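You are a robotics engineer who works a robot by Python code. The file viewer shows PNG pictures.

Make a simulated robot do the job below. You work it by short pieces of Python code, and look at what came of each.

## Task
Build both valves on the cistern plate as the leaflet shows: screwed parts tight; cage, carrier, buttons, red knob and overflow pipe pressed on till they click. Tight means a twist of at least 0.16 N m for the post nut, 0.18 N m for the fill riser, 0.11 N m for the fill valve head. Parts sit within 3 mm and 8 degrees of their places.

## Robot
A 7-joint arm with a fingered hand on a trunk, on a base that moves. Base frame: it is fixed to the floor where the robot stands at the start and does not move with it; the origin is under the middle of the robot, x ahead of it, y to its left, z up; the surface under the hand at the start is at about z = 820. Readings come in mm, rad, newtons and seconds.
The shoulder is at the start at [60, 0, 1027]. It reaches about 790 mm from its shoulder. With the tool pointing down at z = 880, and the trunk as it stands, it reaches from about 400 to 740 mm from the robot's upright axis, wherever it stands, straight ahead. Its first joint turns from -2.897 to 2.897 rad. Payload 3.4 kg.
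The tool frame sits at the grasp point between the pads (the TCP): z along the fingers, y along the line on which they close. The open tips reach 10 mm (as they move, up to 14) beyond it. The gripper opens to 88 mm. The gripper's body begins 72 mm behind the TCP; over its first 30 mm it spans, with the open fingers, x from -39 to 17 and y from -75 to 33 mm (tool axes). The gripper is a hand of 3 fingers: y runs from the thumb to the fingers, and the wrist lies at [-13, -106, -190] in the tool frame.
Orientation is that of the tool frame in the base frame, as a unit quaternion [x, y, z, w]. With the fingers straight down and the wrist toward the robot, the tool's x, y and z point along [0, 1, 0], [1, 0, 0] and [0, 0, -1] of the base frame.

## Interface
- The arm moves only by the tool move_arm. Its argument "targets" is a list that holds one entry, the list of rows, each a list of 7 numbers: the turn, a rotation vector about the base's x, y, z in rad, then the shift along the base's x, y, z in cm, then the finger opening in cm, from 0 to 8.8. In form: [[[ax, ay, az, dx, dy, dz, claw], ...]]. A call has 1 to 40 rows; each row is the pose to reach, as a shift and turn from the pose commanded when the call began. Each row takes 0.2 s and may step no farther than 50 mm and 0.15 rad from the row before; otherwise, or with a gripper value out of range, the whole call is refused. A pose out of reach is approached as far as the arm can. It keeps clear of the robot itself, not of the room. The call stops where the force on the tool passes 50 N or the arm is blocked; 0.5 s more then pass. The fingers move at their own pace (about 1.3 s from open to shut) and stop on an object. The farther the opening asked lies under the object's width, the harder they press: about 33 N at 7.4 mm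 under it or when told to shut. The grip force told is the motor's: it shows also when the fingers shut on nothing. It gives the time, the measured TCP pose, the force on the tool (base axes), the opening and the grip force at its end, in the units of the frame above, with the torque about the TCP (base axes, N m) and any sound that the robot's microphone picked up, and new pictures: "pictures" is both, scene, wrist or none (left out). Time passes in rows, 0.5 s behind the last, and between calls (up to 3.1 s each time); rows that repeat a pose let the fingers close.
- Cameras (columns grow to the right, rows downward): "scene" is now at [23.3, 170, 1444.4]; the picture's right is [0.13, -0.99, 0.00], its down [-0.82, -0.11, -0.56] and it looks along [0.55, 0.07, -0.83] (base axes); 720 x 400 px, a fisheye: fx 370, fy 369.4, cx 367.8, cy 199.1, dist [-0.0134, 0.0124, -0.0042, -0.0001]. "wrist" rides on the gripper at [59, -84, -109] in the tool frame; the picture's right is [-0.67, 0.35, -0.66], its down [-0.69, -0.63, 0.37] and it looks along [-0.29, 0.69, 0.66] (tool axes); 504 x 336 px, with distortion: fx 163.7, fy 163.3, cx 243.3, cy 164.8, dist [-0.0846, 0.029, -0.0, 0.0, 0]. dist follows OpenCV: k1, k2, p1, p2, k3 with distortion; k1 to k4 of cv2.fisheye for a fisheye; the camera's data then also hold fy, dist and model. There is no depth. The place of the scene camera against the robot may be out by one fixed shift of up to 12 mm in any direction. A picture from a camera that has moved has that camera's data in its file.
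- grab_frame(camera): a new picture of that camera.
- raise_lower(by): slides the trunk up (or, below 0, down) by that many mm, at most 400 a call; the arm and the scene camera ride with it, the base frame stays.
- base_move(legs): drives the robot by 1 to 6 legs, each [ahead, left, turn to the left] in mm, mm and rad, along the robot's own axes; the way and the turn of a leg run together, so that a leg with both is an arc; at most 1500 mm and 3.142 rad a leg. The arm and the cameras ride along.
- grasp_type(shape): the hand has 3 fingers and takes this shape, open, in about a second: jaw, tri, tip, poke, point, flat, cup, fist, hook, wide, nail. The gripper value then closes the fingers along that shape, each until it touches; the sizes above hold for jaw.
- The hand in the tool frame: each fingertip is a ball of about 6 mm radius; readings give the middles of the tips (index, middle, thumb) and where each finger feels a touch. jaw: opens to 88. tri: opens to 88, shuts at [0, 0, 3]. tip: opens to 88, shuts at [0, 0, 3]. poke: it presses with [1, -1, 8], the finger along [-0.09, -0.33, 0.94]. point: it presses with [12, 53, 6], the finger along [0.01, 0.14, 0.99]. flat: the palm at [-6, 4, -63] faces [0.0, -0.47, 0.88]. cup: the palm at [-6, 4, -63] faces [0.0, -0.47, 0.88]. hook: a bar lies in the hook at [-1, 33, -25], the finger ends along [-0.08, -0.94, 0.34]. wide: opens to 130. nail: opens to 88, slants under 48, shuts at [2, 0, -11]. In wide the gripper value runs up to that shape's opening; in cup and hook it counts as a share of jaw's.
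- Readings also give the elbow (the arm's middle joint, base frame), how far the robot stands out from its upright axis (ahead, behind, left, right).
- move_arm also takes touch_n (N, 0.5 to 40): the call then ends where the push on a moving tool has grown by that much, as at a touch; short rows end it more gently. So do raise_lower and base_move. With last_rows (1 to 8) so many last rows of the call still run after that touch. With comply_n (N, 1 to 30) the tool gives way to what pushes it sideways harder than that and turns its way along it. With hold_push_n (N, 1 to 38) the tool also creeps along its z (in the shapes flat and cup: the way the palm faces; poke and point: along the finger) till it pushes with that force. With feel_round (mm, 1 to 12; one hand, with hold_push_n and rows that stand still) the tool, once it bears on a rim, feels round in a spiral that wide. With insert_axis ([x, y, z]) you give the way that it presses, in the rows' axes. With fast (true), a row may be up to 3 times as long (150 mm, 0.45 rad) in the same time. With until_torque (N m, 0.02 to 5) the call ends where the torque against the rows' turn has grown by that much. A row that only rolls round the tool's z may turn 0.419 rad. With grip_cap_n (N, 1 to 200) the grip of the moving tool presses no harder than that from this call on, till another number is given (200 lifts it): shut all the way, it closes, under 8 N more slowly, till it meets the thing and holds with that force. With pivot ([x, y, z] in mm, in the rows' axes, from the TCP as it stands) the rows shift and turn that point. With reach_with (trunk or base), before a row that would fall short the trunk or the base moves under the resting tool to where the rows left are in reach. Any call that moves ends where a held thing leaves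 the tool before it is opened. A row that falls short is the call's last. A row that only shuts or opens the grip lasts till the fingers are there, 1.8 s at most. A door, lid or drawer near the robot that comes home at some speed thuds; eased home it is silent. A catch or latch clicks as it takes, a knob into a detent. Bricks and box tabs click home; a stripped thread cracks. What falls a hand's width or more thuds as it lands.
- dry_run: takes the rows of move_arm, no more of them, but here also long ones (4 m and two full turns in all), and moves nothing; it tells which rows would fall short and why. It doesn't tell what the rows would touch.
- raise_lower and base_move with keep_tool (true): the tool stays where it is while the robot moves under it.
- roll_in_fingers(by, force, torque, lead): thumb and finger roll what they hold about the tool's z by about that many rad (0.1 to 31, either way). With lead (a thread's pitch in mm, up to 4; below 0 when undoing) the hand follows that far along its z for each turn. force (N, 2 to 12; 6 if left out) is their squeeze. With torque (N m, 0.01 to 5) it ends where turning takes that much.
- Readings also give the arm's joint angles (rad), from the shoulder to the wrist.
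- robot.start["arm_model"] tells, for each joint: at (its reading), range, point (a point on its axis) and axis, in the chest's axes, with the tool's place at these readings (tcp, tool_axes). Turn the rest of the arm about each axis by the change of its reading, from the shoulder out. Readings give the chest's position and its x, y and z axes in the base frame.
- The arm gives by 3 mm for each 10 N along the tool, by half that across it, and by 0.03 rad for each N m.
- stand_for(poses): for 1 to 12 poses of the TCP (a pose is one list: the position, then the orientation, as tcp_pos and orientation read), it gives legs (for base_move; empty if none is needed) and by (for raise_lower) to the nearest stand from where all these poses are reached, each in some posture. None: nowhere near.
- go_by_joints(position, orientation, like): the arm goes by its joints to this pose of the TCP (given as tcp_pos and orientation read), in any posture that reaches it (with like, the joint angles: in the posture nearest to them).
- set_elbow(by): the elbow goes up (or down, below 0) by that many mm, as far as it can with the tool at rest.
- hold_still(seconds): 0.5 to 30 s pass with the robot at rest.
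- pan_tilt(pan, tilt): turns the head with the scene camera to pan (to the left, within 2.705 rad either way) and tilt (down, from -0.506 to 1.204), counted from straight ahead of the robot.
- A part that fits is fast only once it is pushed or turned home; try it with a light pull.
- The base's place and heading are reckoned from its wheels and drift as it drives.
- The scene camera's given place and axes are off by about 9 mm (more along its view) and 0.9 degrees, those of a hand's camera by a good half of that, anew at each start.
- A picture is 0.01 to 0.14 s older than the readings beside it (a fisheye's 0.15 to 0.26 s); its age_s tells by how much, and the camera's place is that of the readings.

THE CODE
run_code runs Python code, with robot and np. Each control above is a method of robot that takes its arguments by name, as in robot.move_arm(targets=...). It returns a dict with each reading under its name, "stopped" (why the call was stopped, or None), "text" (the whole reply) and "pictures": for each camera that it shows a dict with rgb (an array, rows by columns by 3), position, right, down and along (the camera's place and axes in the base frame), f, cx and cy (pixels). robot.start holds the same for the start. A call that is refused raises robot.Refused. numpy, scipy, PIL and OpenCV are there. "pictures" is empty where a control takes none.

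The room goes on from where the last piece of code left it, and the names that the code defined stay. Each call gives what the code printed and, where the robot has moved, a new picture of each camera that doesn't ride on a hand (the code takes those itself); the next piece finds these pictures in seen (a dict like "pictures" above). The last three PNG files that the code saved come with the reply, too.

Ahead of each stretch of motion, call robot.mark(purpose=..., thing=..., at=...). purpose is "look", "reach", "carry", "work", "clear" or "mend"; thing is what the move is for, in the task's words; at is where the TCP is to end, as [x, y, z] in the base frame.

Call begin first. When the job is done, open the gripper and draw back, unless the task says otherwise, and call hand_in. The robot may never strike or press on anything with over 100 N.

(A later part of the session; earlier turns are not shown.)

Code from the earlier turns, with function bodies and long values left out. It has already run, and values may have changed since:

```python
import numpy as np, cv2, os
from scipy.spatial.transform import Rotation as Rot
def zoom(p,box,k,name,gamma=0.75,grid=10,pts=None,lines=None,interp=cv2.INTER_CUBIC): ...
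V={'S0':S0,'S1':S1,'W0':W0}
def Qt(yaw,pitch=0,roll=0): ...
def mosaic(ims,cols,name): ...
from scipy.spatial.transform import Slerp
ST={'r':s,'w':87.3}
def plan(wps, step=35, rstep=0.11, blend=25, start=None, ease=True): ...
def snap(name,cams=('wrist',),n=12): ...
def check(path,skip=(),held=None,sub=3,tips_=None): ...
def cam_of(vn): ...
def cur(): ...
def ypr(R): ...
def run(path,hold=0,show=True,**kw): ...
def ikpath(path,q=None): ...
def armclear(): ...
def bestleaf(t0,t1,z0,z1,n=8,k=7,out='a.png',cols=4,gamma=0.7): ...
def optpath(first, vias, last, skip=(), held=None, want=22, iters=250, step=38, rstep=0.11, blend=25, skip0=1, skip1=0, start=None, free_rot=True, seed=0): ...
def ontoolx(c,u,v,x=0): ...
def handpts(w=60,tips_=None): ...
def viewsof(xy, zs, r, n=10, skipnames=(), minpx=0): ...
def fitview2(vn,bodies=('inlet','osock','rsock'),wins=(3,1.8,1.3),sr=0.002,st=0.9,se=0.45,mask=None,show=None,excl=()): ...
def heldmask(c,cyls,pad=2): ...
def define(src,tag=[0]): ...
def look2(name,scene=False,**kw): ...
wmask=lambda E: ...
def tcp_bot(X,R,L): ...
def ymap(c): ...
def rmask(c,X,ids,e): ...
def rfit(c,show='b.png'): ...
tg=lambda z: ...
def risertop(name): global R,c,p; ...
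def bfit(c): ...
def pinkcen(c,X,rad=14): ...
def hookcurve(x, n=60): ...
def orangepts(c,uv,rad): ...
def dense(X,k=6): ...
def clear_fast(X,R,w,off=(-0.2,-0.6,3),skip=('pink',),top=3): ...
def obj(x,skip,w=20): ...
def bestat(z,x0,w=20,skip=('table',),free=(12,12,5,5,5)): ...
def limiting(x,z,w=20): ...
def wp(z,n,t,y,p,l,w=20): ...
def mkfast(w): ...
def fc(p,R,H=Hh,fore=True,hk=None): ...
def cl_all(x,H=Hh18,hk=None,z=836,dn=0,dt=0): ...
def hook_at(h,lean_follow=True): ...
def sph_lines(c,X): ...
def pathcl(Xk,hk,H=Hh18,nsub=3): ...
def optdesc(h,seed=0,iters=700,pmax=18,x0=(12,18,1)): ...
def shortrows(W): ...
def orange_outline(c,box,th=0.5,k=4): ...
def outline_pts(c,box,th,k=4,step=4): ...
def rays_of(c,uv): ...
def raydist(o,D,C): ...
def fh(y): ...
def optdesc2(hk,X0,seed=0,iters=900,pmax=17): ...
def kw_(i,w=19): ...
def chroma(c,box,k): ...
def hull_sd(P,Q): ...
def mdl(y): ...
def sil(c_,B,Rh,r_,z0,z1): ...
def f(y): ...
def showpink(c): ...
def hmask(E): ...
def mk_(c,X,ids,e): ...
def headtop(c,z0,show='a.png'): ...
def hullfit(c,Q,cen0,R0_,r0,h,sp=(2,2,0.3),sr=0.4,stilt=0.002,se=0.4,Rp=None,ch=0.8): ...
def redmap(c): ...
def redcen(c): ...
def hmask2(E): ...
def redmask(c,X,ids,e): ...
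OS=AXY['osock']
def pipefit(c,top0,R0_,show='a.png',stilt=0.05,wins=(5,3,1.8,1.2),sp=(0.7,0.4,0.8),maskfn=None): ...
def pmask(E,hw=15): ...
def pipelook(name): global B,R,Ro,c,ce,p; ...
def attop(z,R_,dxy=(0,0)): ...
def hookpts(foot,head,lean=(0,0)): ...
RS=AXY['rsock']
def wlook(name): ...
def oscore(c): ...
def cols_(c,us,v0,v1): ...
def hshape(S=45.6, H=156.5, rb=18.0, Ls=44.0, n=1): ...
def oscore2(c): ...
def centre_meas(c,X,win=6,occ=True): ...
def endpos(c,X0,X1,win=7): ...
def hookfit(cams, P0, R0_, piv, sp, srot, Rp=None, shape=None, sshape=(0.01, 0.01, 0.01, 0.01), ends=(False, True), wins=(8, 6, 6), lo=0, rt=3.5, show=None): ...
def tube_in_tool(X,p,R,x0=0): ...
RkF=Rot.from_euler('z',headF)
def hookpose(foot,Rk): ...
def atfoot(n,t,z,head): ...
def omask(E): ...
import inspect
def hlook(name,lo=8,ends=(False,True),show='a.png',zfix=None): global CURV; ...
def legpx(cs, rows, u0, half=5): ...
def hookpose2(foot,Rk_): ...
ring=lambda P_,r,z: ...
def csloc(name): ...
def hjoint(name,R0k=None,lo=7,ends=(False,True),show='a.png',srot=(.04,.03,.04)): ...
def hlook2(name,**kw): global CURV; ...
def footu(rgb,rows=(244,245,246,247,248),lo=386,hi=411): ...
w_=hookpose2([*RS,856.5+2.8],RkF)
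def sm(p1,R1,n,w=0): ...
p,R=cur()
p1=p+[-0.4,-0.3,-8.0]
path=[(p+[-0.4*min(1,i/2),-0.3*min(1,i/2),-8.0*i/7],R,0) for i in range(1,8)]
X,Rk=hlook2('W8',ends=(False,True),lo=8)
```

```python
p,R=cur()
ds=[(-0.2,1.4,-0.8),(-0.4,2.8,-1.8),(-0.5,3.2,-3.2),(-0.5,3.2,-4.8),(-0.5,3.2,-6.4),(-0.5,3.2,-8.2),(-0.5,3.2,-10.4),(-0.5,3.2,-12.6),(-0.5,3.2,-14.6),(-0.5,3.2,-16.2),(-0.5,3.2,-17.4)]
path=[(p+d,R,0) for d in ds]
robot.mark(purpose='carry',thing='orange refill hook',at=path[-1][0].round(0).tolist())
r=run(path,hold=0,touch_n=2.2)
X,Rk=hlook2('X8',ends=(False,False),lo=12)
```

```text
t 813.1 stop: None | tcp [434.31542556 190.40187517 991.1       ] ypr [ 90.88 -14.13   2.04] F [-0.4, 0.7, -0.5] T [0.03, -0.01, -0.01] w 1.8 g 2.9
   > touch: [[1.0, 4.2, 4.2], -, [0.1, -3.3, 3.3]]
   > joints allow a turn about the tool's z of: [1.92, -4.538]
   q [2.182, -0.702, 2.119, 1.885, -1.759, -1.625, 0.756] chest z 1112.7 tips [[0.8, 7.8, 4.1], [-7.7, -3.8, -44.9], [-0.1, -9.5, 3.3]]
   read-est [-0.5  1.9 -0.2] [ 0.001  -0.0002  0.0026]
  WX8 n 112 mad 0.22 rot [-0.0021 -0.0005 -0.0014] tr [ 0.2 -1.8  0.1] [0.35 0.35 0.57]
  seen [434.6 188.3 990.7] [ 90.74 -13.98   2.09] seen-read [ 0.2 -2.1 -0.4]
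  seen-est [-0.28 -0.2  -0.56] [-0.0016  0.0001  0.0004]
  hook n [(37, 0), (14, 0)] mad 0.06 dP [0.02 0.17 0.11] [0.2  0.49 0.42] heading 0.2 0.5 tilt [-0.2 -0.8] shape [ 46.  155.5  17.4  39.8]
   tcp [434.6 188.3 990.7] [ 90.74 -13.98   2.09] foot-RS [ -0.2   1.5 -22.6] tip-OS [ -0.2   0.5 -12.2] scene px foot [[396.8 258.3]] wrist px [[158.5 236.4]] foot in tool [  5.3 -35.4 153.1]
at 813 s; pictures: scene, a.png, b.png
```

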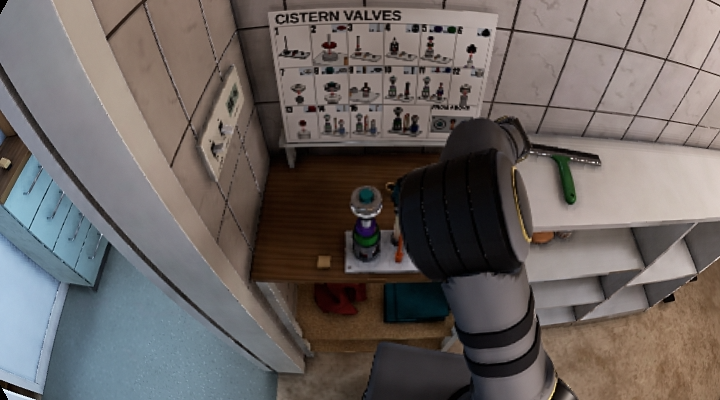

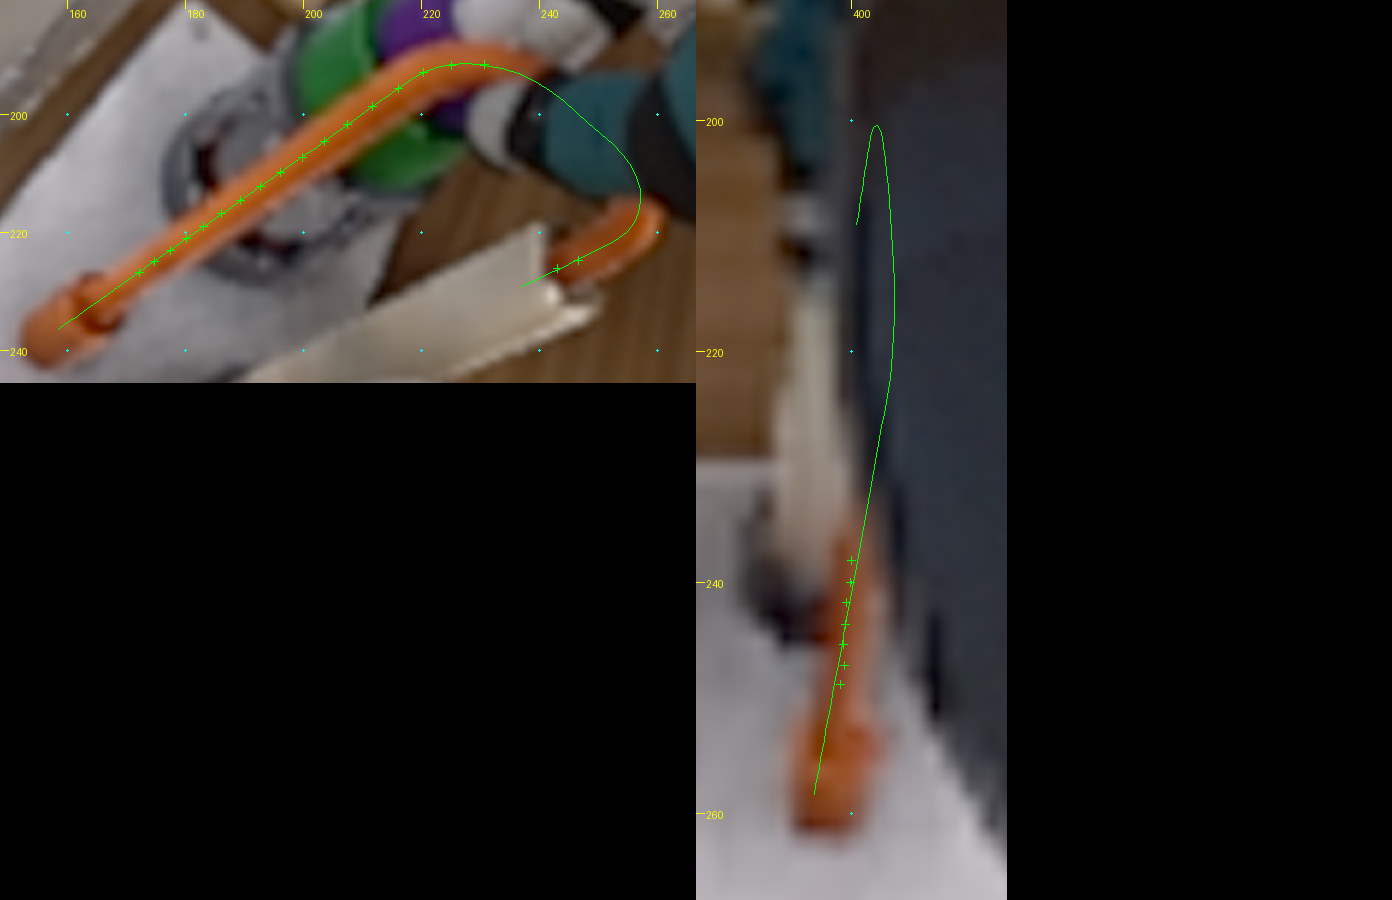

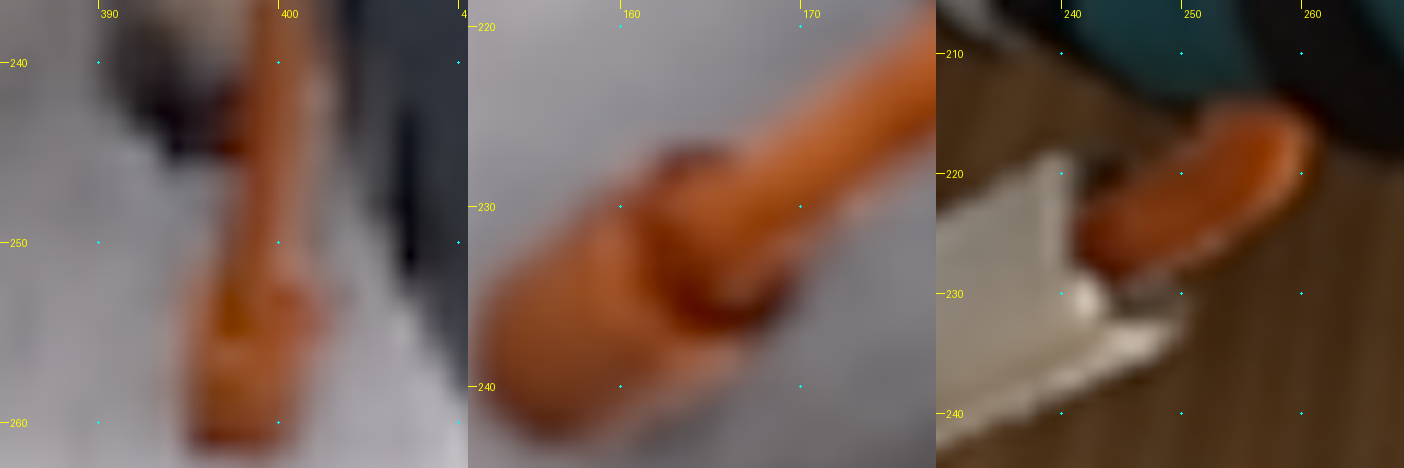

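```python
p,R=cur()
path=[(p+[0,0,-0.6*i],R,0) for i in range(1,9)]
robot.mark(purpose='carry',thing='orange refill hook',at=(p+[0,0,-3]).round(0).tolist())
r=run(path,hold=0,touch_n=1.6)
X,Rk=hlook2('Y8',ends=(False,False),lo=12)
```

```text
t 815.0 stop: stopped in row 7: the force on the tool changed by as much as was asked; the commanded pose now lies on the row's line, as far along as the tool got | tcp [434.91542556 190.30187517 988.4       ] ypr [ 90.88 -14.13   2.04] F [-0.1, 0.2, 1.2] T [0.01, -0.02, 0.0] w 1.8 g 3.0
   > touch: [[0.5, 4.0, 3.9], -, [-0.5, -4.0, 1.9]]
   > joints allow a turn about the tool's z of: [1.92, -4.538]
   > stopped in row 7: the force on the tool changed by as much as was asked; the commanded pose now lies on the row's line, as far along as the tool got
   q [2.185, -0.707, 2.121, 1.887, -1.754, -1.625, 0.75] chest z 1112.7 tips [[0.8, 7.8, 4.1], [-7.7, -3.8, -44.9], [-0.1, -9.5, 3.3]]
  WY8 n 112 mad 0.23 rot [-0.0024  0.0009 -0.001 ] tr [ 0.3 -2.4 -0.2] [0.34 0.33 0.56]
  seen [434.5 187.9 988.5] [ 90.71 -14.02   2.12] seen-read [-0.4 -2.5  0.1]
  seen-est [-0.37 -2.45  0.08] [-0.0021  0.0009 -0.0026]
  hook n [(36, 0), (12, 0)] mad 0.06 dP [0.   0.31 0.26] [0.21 0.55 0.45] heading -0.2 0.6 tilt [-0.2 -0.8] shape [ 46.  155.5  17.4  39.8]
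   tcp [434.5 187.9 988.5] [ 90.71 -14.02   2.12] foot-RS [ -0.2   1.4 -24.7] tip-OS [ -0.2  -0.  -14.2] scene px foot [[396.7 258.7]] wrist px [[158.8 236.2]] foot in tool [  5.1 -35.1 153. ]
at 815 s; pictures: scene, a.png, b.png
```

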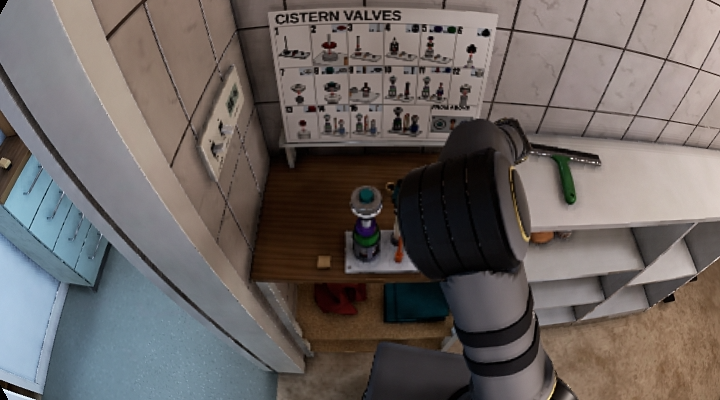

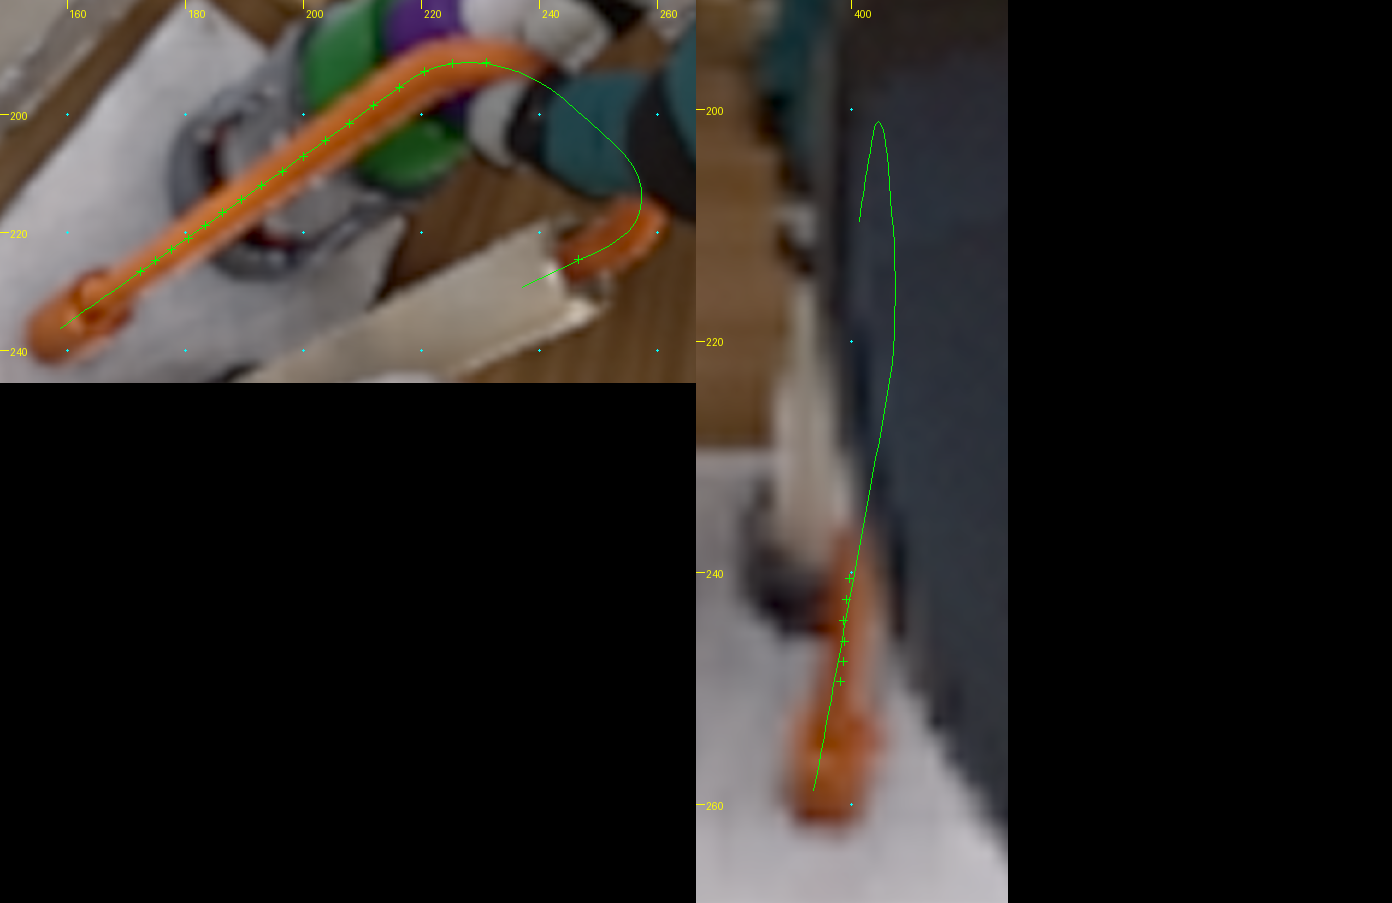

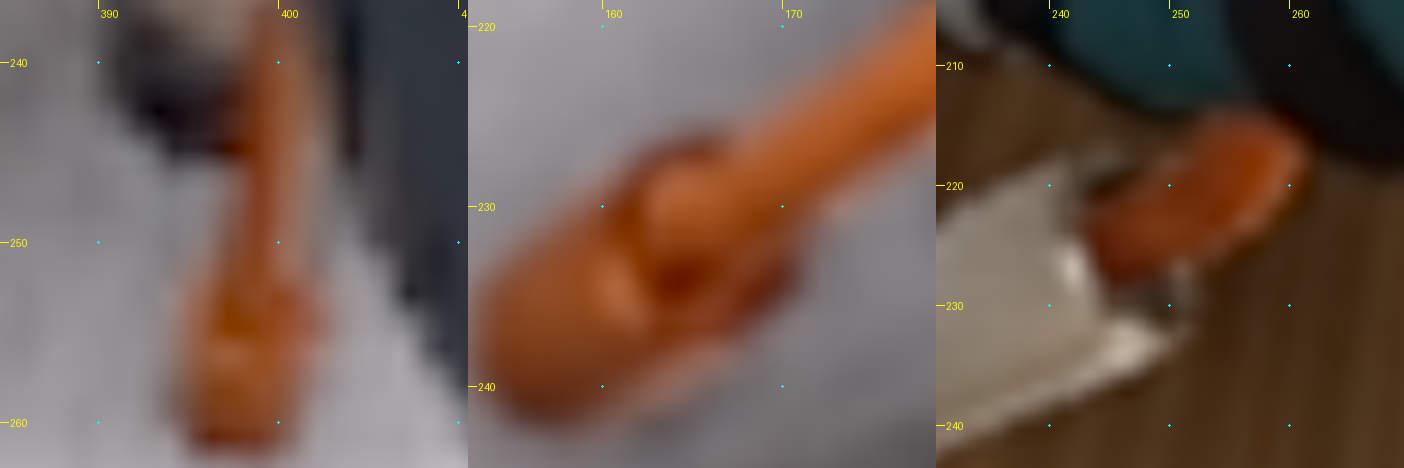

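```python
p,R=cur()
HOOKX=X.copy()
Rend=Qt(72,20,2)
wps=[(p+[0,0,22],R,22),(p+[0,-4,55],R,24),(np.array([420,110,1085.]),Qt(85,16,2),30),(np.array([390,-30,1085.]),Rend,40)]
ST_w=ST['w']; ST['w']=22
path=plan(wps,step=30,blend=18)
ST['w']=ST_w
full=[(p,R,22)]+path
check(full)
for q in full: print(q[0].round(1),ypr(q[1]),round(q[2]))
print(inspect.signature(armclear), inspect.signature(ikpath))
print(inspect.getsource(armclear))
```

```text
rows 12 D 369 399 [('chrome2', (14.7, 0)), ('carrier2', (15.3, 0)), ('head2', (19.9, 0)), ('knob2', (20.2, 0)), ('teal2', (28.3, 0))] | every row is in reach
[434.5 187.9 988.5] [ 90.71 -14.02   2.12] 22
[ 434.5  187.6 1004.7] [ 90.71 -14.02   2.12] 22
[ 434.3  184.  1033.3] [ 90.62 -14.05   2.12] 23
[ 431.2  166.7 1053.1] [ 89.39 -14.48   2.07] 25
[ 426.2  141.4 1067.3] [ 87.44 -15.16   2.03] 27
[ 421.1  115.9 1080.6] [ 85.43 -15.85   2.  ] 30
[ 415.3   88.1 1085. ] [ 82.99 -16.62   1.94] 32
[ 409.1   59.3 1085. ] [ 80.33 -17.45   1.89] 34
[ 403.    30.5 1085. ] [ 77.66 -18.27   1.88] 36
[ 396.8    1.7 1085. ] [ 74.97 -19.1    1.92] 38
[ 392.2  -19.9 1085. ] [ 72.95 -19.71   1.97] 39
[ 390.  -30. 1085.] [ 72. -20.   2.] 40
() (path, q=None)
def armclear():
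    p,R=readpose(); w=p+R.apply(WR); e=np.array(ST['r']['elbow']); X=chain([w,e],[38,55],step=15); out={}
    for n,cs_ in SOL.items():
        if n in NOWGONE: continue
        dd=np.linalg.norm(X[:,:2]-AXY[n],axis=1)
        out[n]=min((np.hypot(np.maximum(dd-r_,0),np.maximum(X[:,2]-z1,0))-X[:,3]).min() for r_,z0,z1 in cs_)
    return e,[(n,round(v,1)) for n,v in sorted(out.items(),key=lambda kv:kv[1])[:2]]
at 815 s; pictures: scene
```

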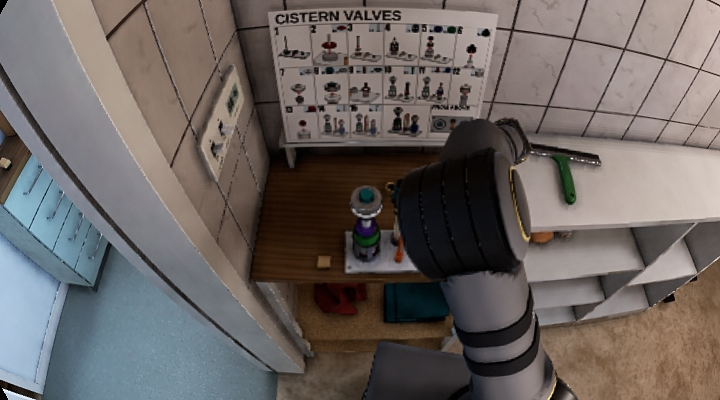

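```python
p,R=cur()
robot.mark(purpose='clear',thing='orange refill hook',at=[390,-30,1085])
full=[(p,R,22),(p+[0,0,5],R,22)]+path
r=run(full,hold=0)
print(armclear())
snap('Z8',('wrist','scene'))
cs=cam_of('SZ8'); c=cam_of('WZ8')
zoom(cs,(330,160,470,290),7.5,'a.png',gamma=0.7,grid=20)
zoom(c,(0,0,504,336),2.6,'b.png',grid=50)
```

```text
t 819.3 stop: None | tcp [ 388.91542556  -26.79812483 1085.9       ] ypr [ 72.02 -19.86   1.87] F [0.8, -0.3, 0.0] T [0.01, 0.0, 0.0] w 38.2 g 0.1
   > joints allow a turn about the tool's z of: [2.443, -3.665]
   q [2.564, -0.461, 1.798, 1.986, -2.07, -1.93, 0.641] chest z 1112.8 tips [[0.4, 26.3, 3.9], [-7.4, -2.7, -39.9], [0.0, -26.7, 3.5]]
   read-est [-1.1  3.2  0.9] [-0.0026 -0.002  -0.0004]
(array([ 220.7,   39.3, 1341.6]), [('knob2', np.float64(336.3)), ('head2', np.float64(341.8))])
at 819 s; pictures: scene, a.png, b.png
```

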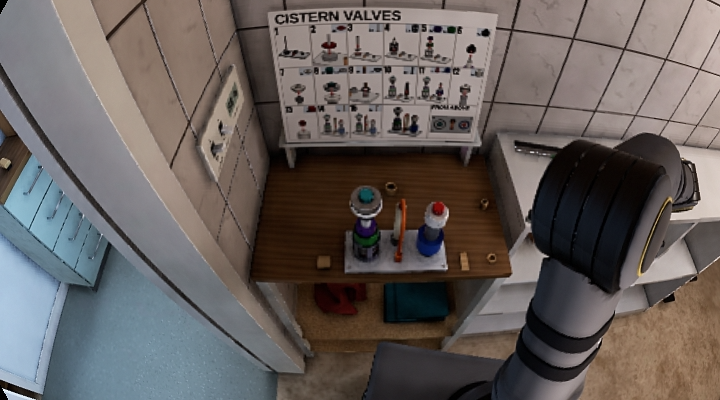

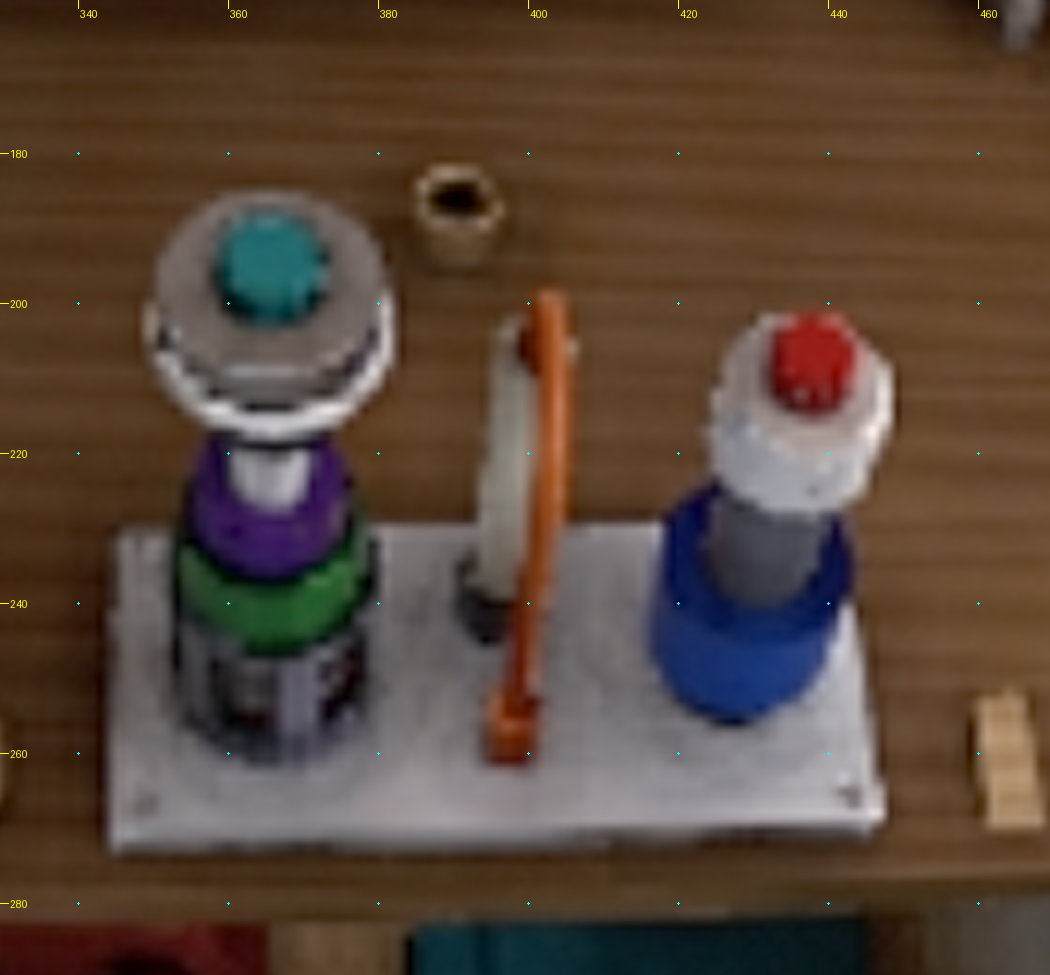

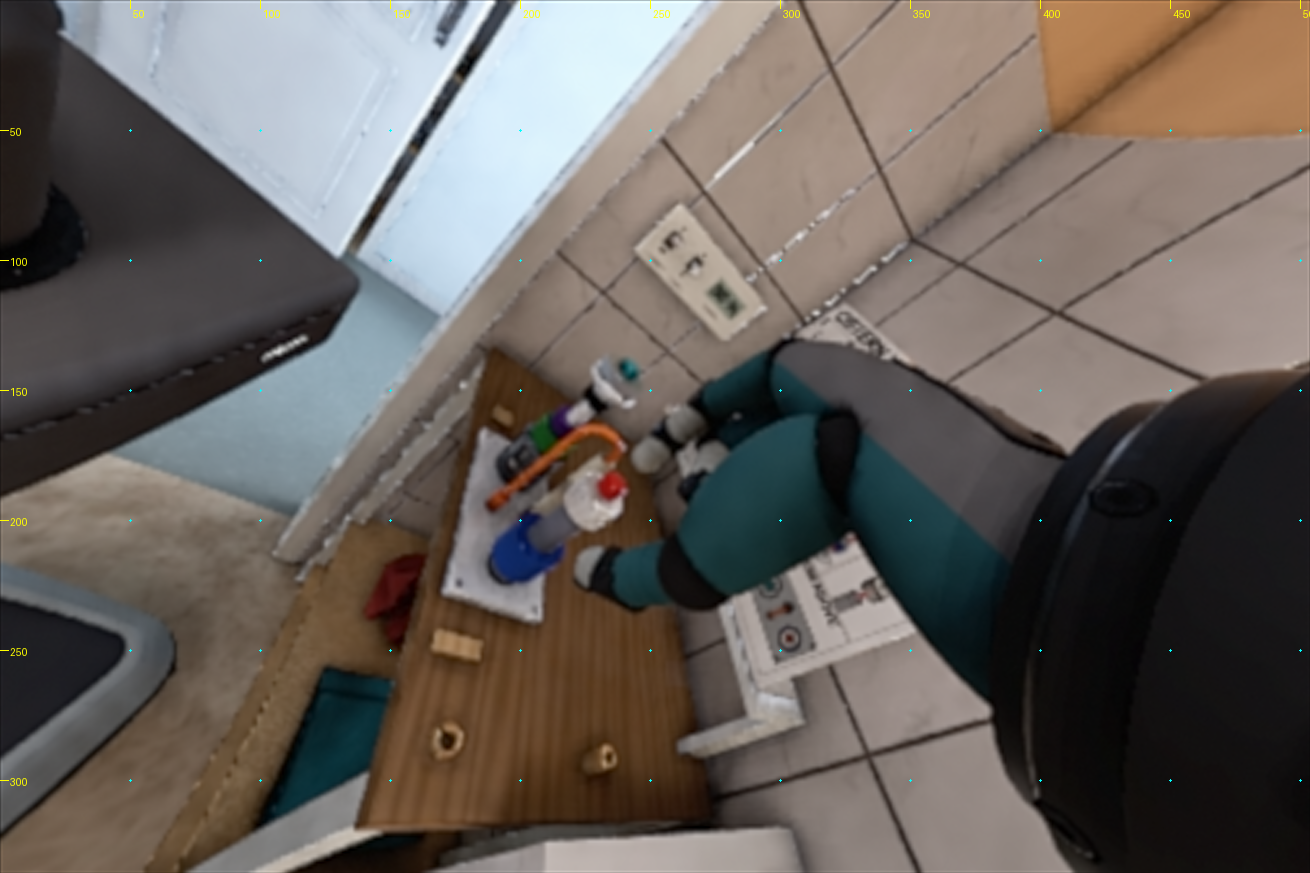

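```python
cs=cam_of('SZ8')
cl=csloc('Z8')
Xh,Rk_,sh=hookfit([cl],np.array([*RS,831.5]),RkF,np.zeros(3),(.5,.5,.3),(.02,.005,.03),ends=(False,False),lo=8,wins=(5,5))
print('tip-OS',(Xh[-1]-[*OS,962]).round(1))
cq=cam_of('WQ8')
ims=[zoom(cs,(380,98,480,142),13,None,gamma=0.9,grid=0)]
mosaic(ims,1,'a.png')
s0=robot.start['pictures']['scene']
mosaic([zoom(s0,(0,0,720,400),1.9,None,gamma=0.85,grid=0),zoom(cs,(0,0,720,400),1.9,None,gamma=0.85,grid=0)],1,'b.png')
zoom(cs,(265,5,500,145),6,'c.png',gamma=0.9,grid=0)
print([k for k in V.keys()][:12])
```

```text
hook n [(62, 0)] mad 0.04 dP [-0.11 -0.09 -0.03] [0.51 0.44 0.3 ] heading -1.9 1.0 tilt [-0.1 -0.1] shape [ 46.  155.5  17.4  39.8]
tip-OS [  0.4  -1.4 -14.8]
['S0', 'S1', 'W0', 'WA', 'SA', 'WB', 'SB', 'WC', 'SC', 'WD', 'SD', 'WE']
at 819 s; pictures: a.png, b.png, c.png
```

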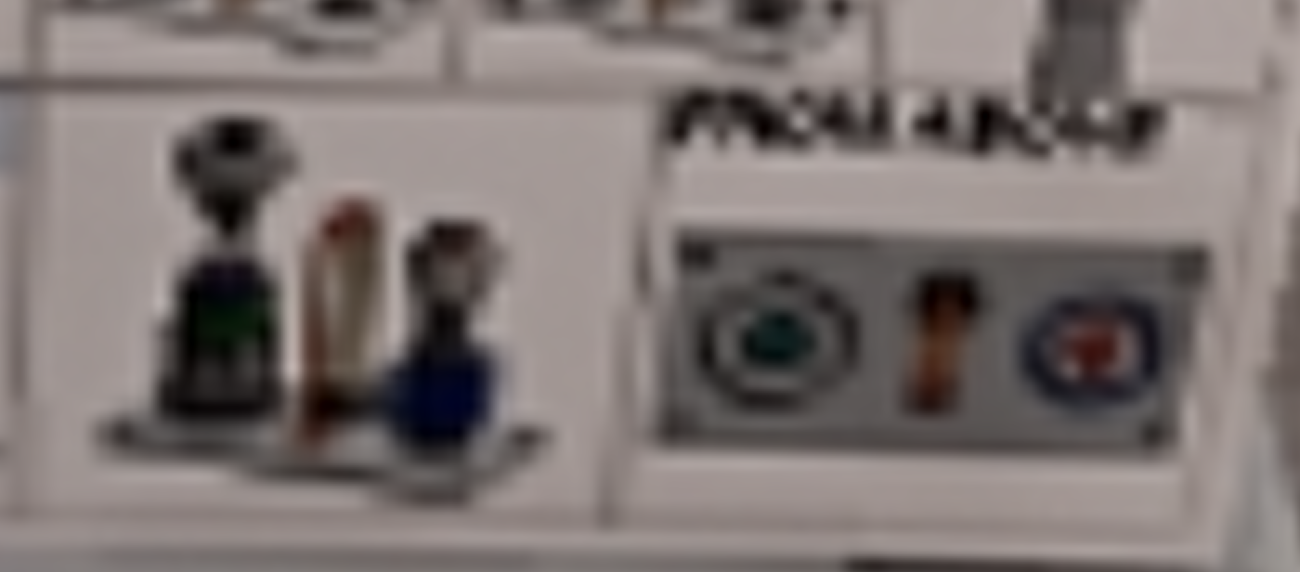

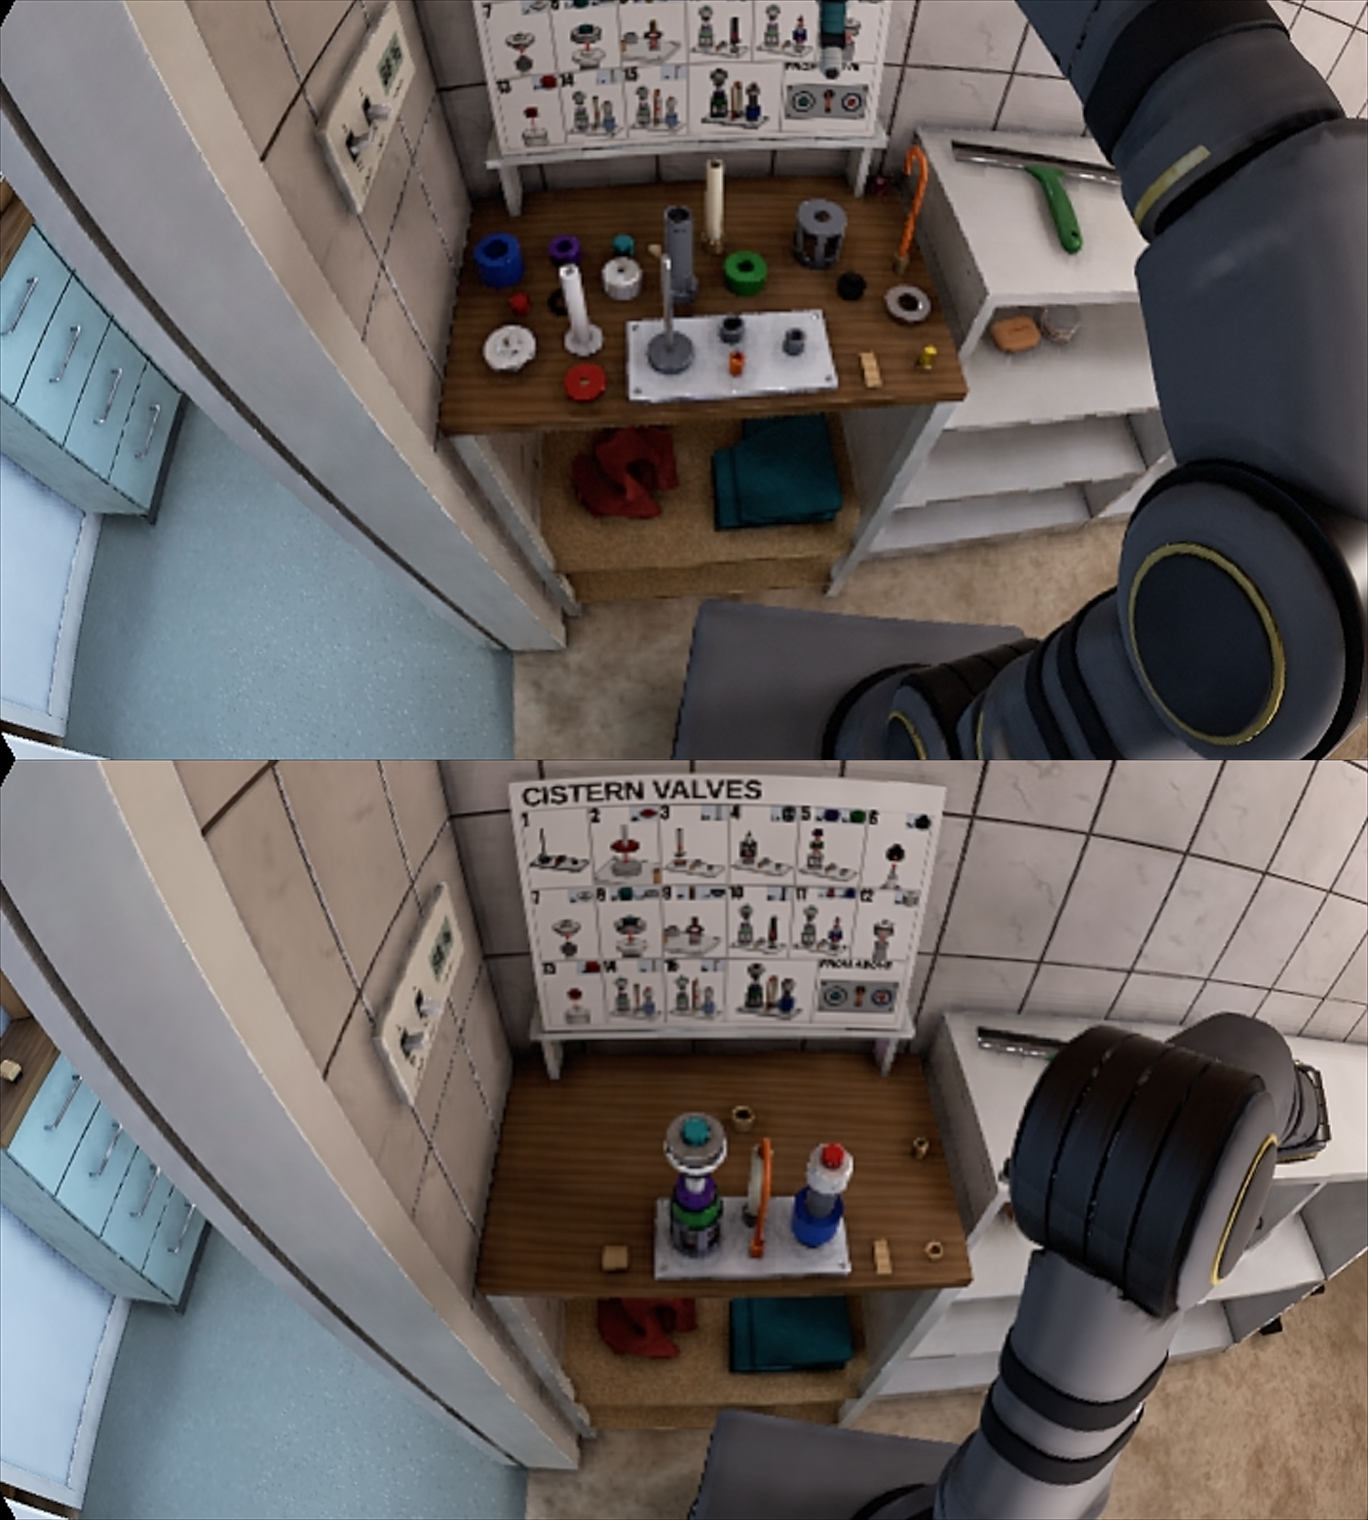

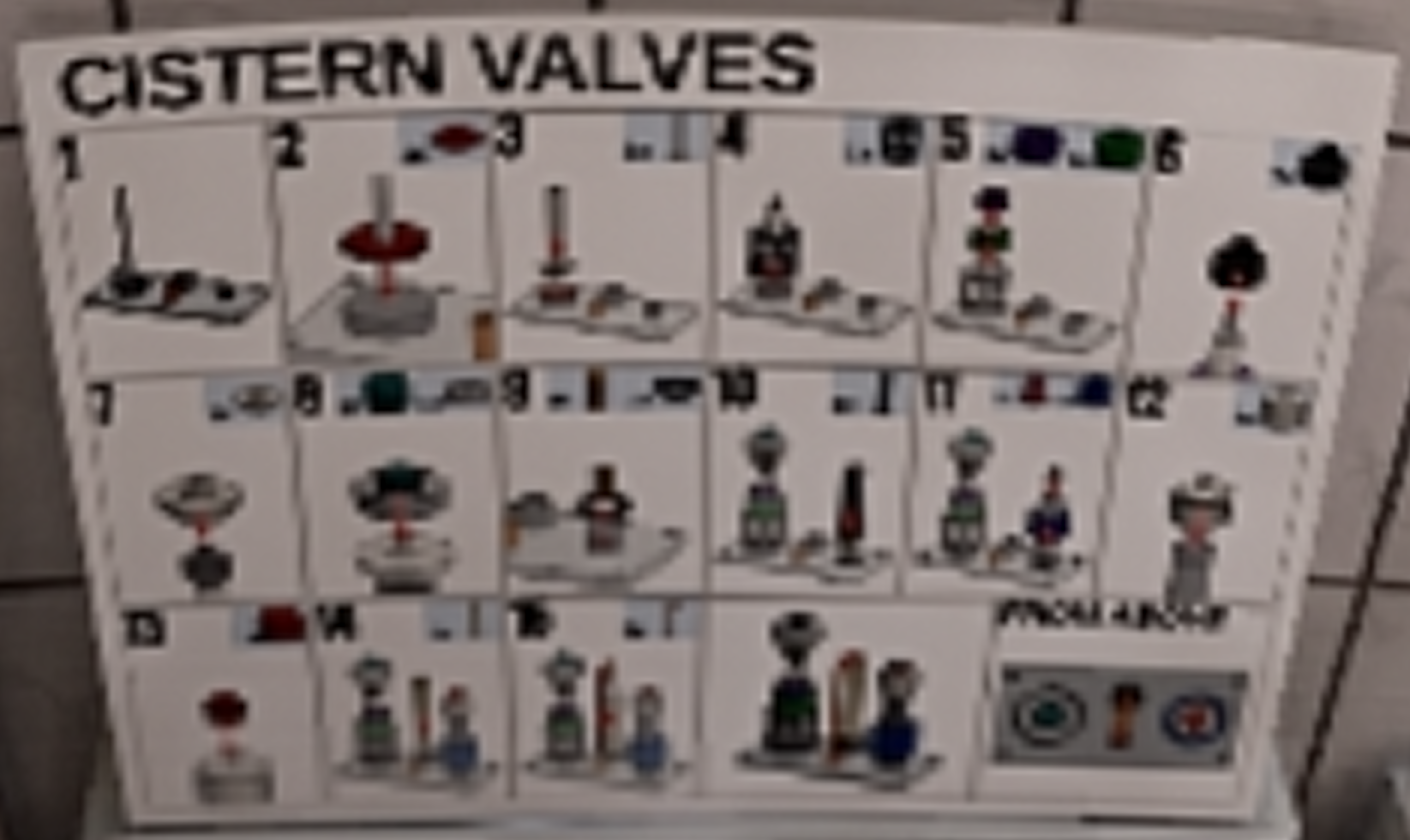

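Request:
hand_in()

```text
Handed in.
```

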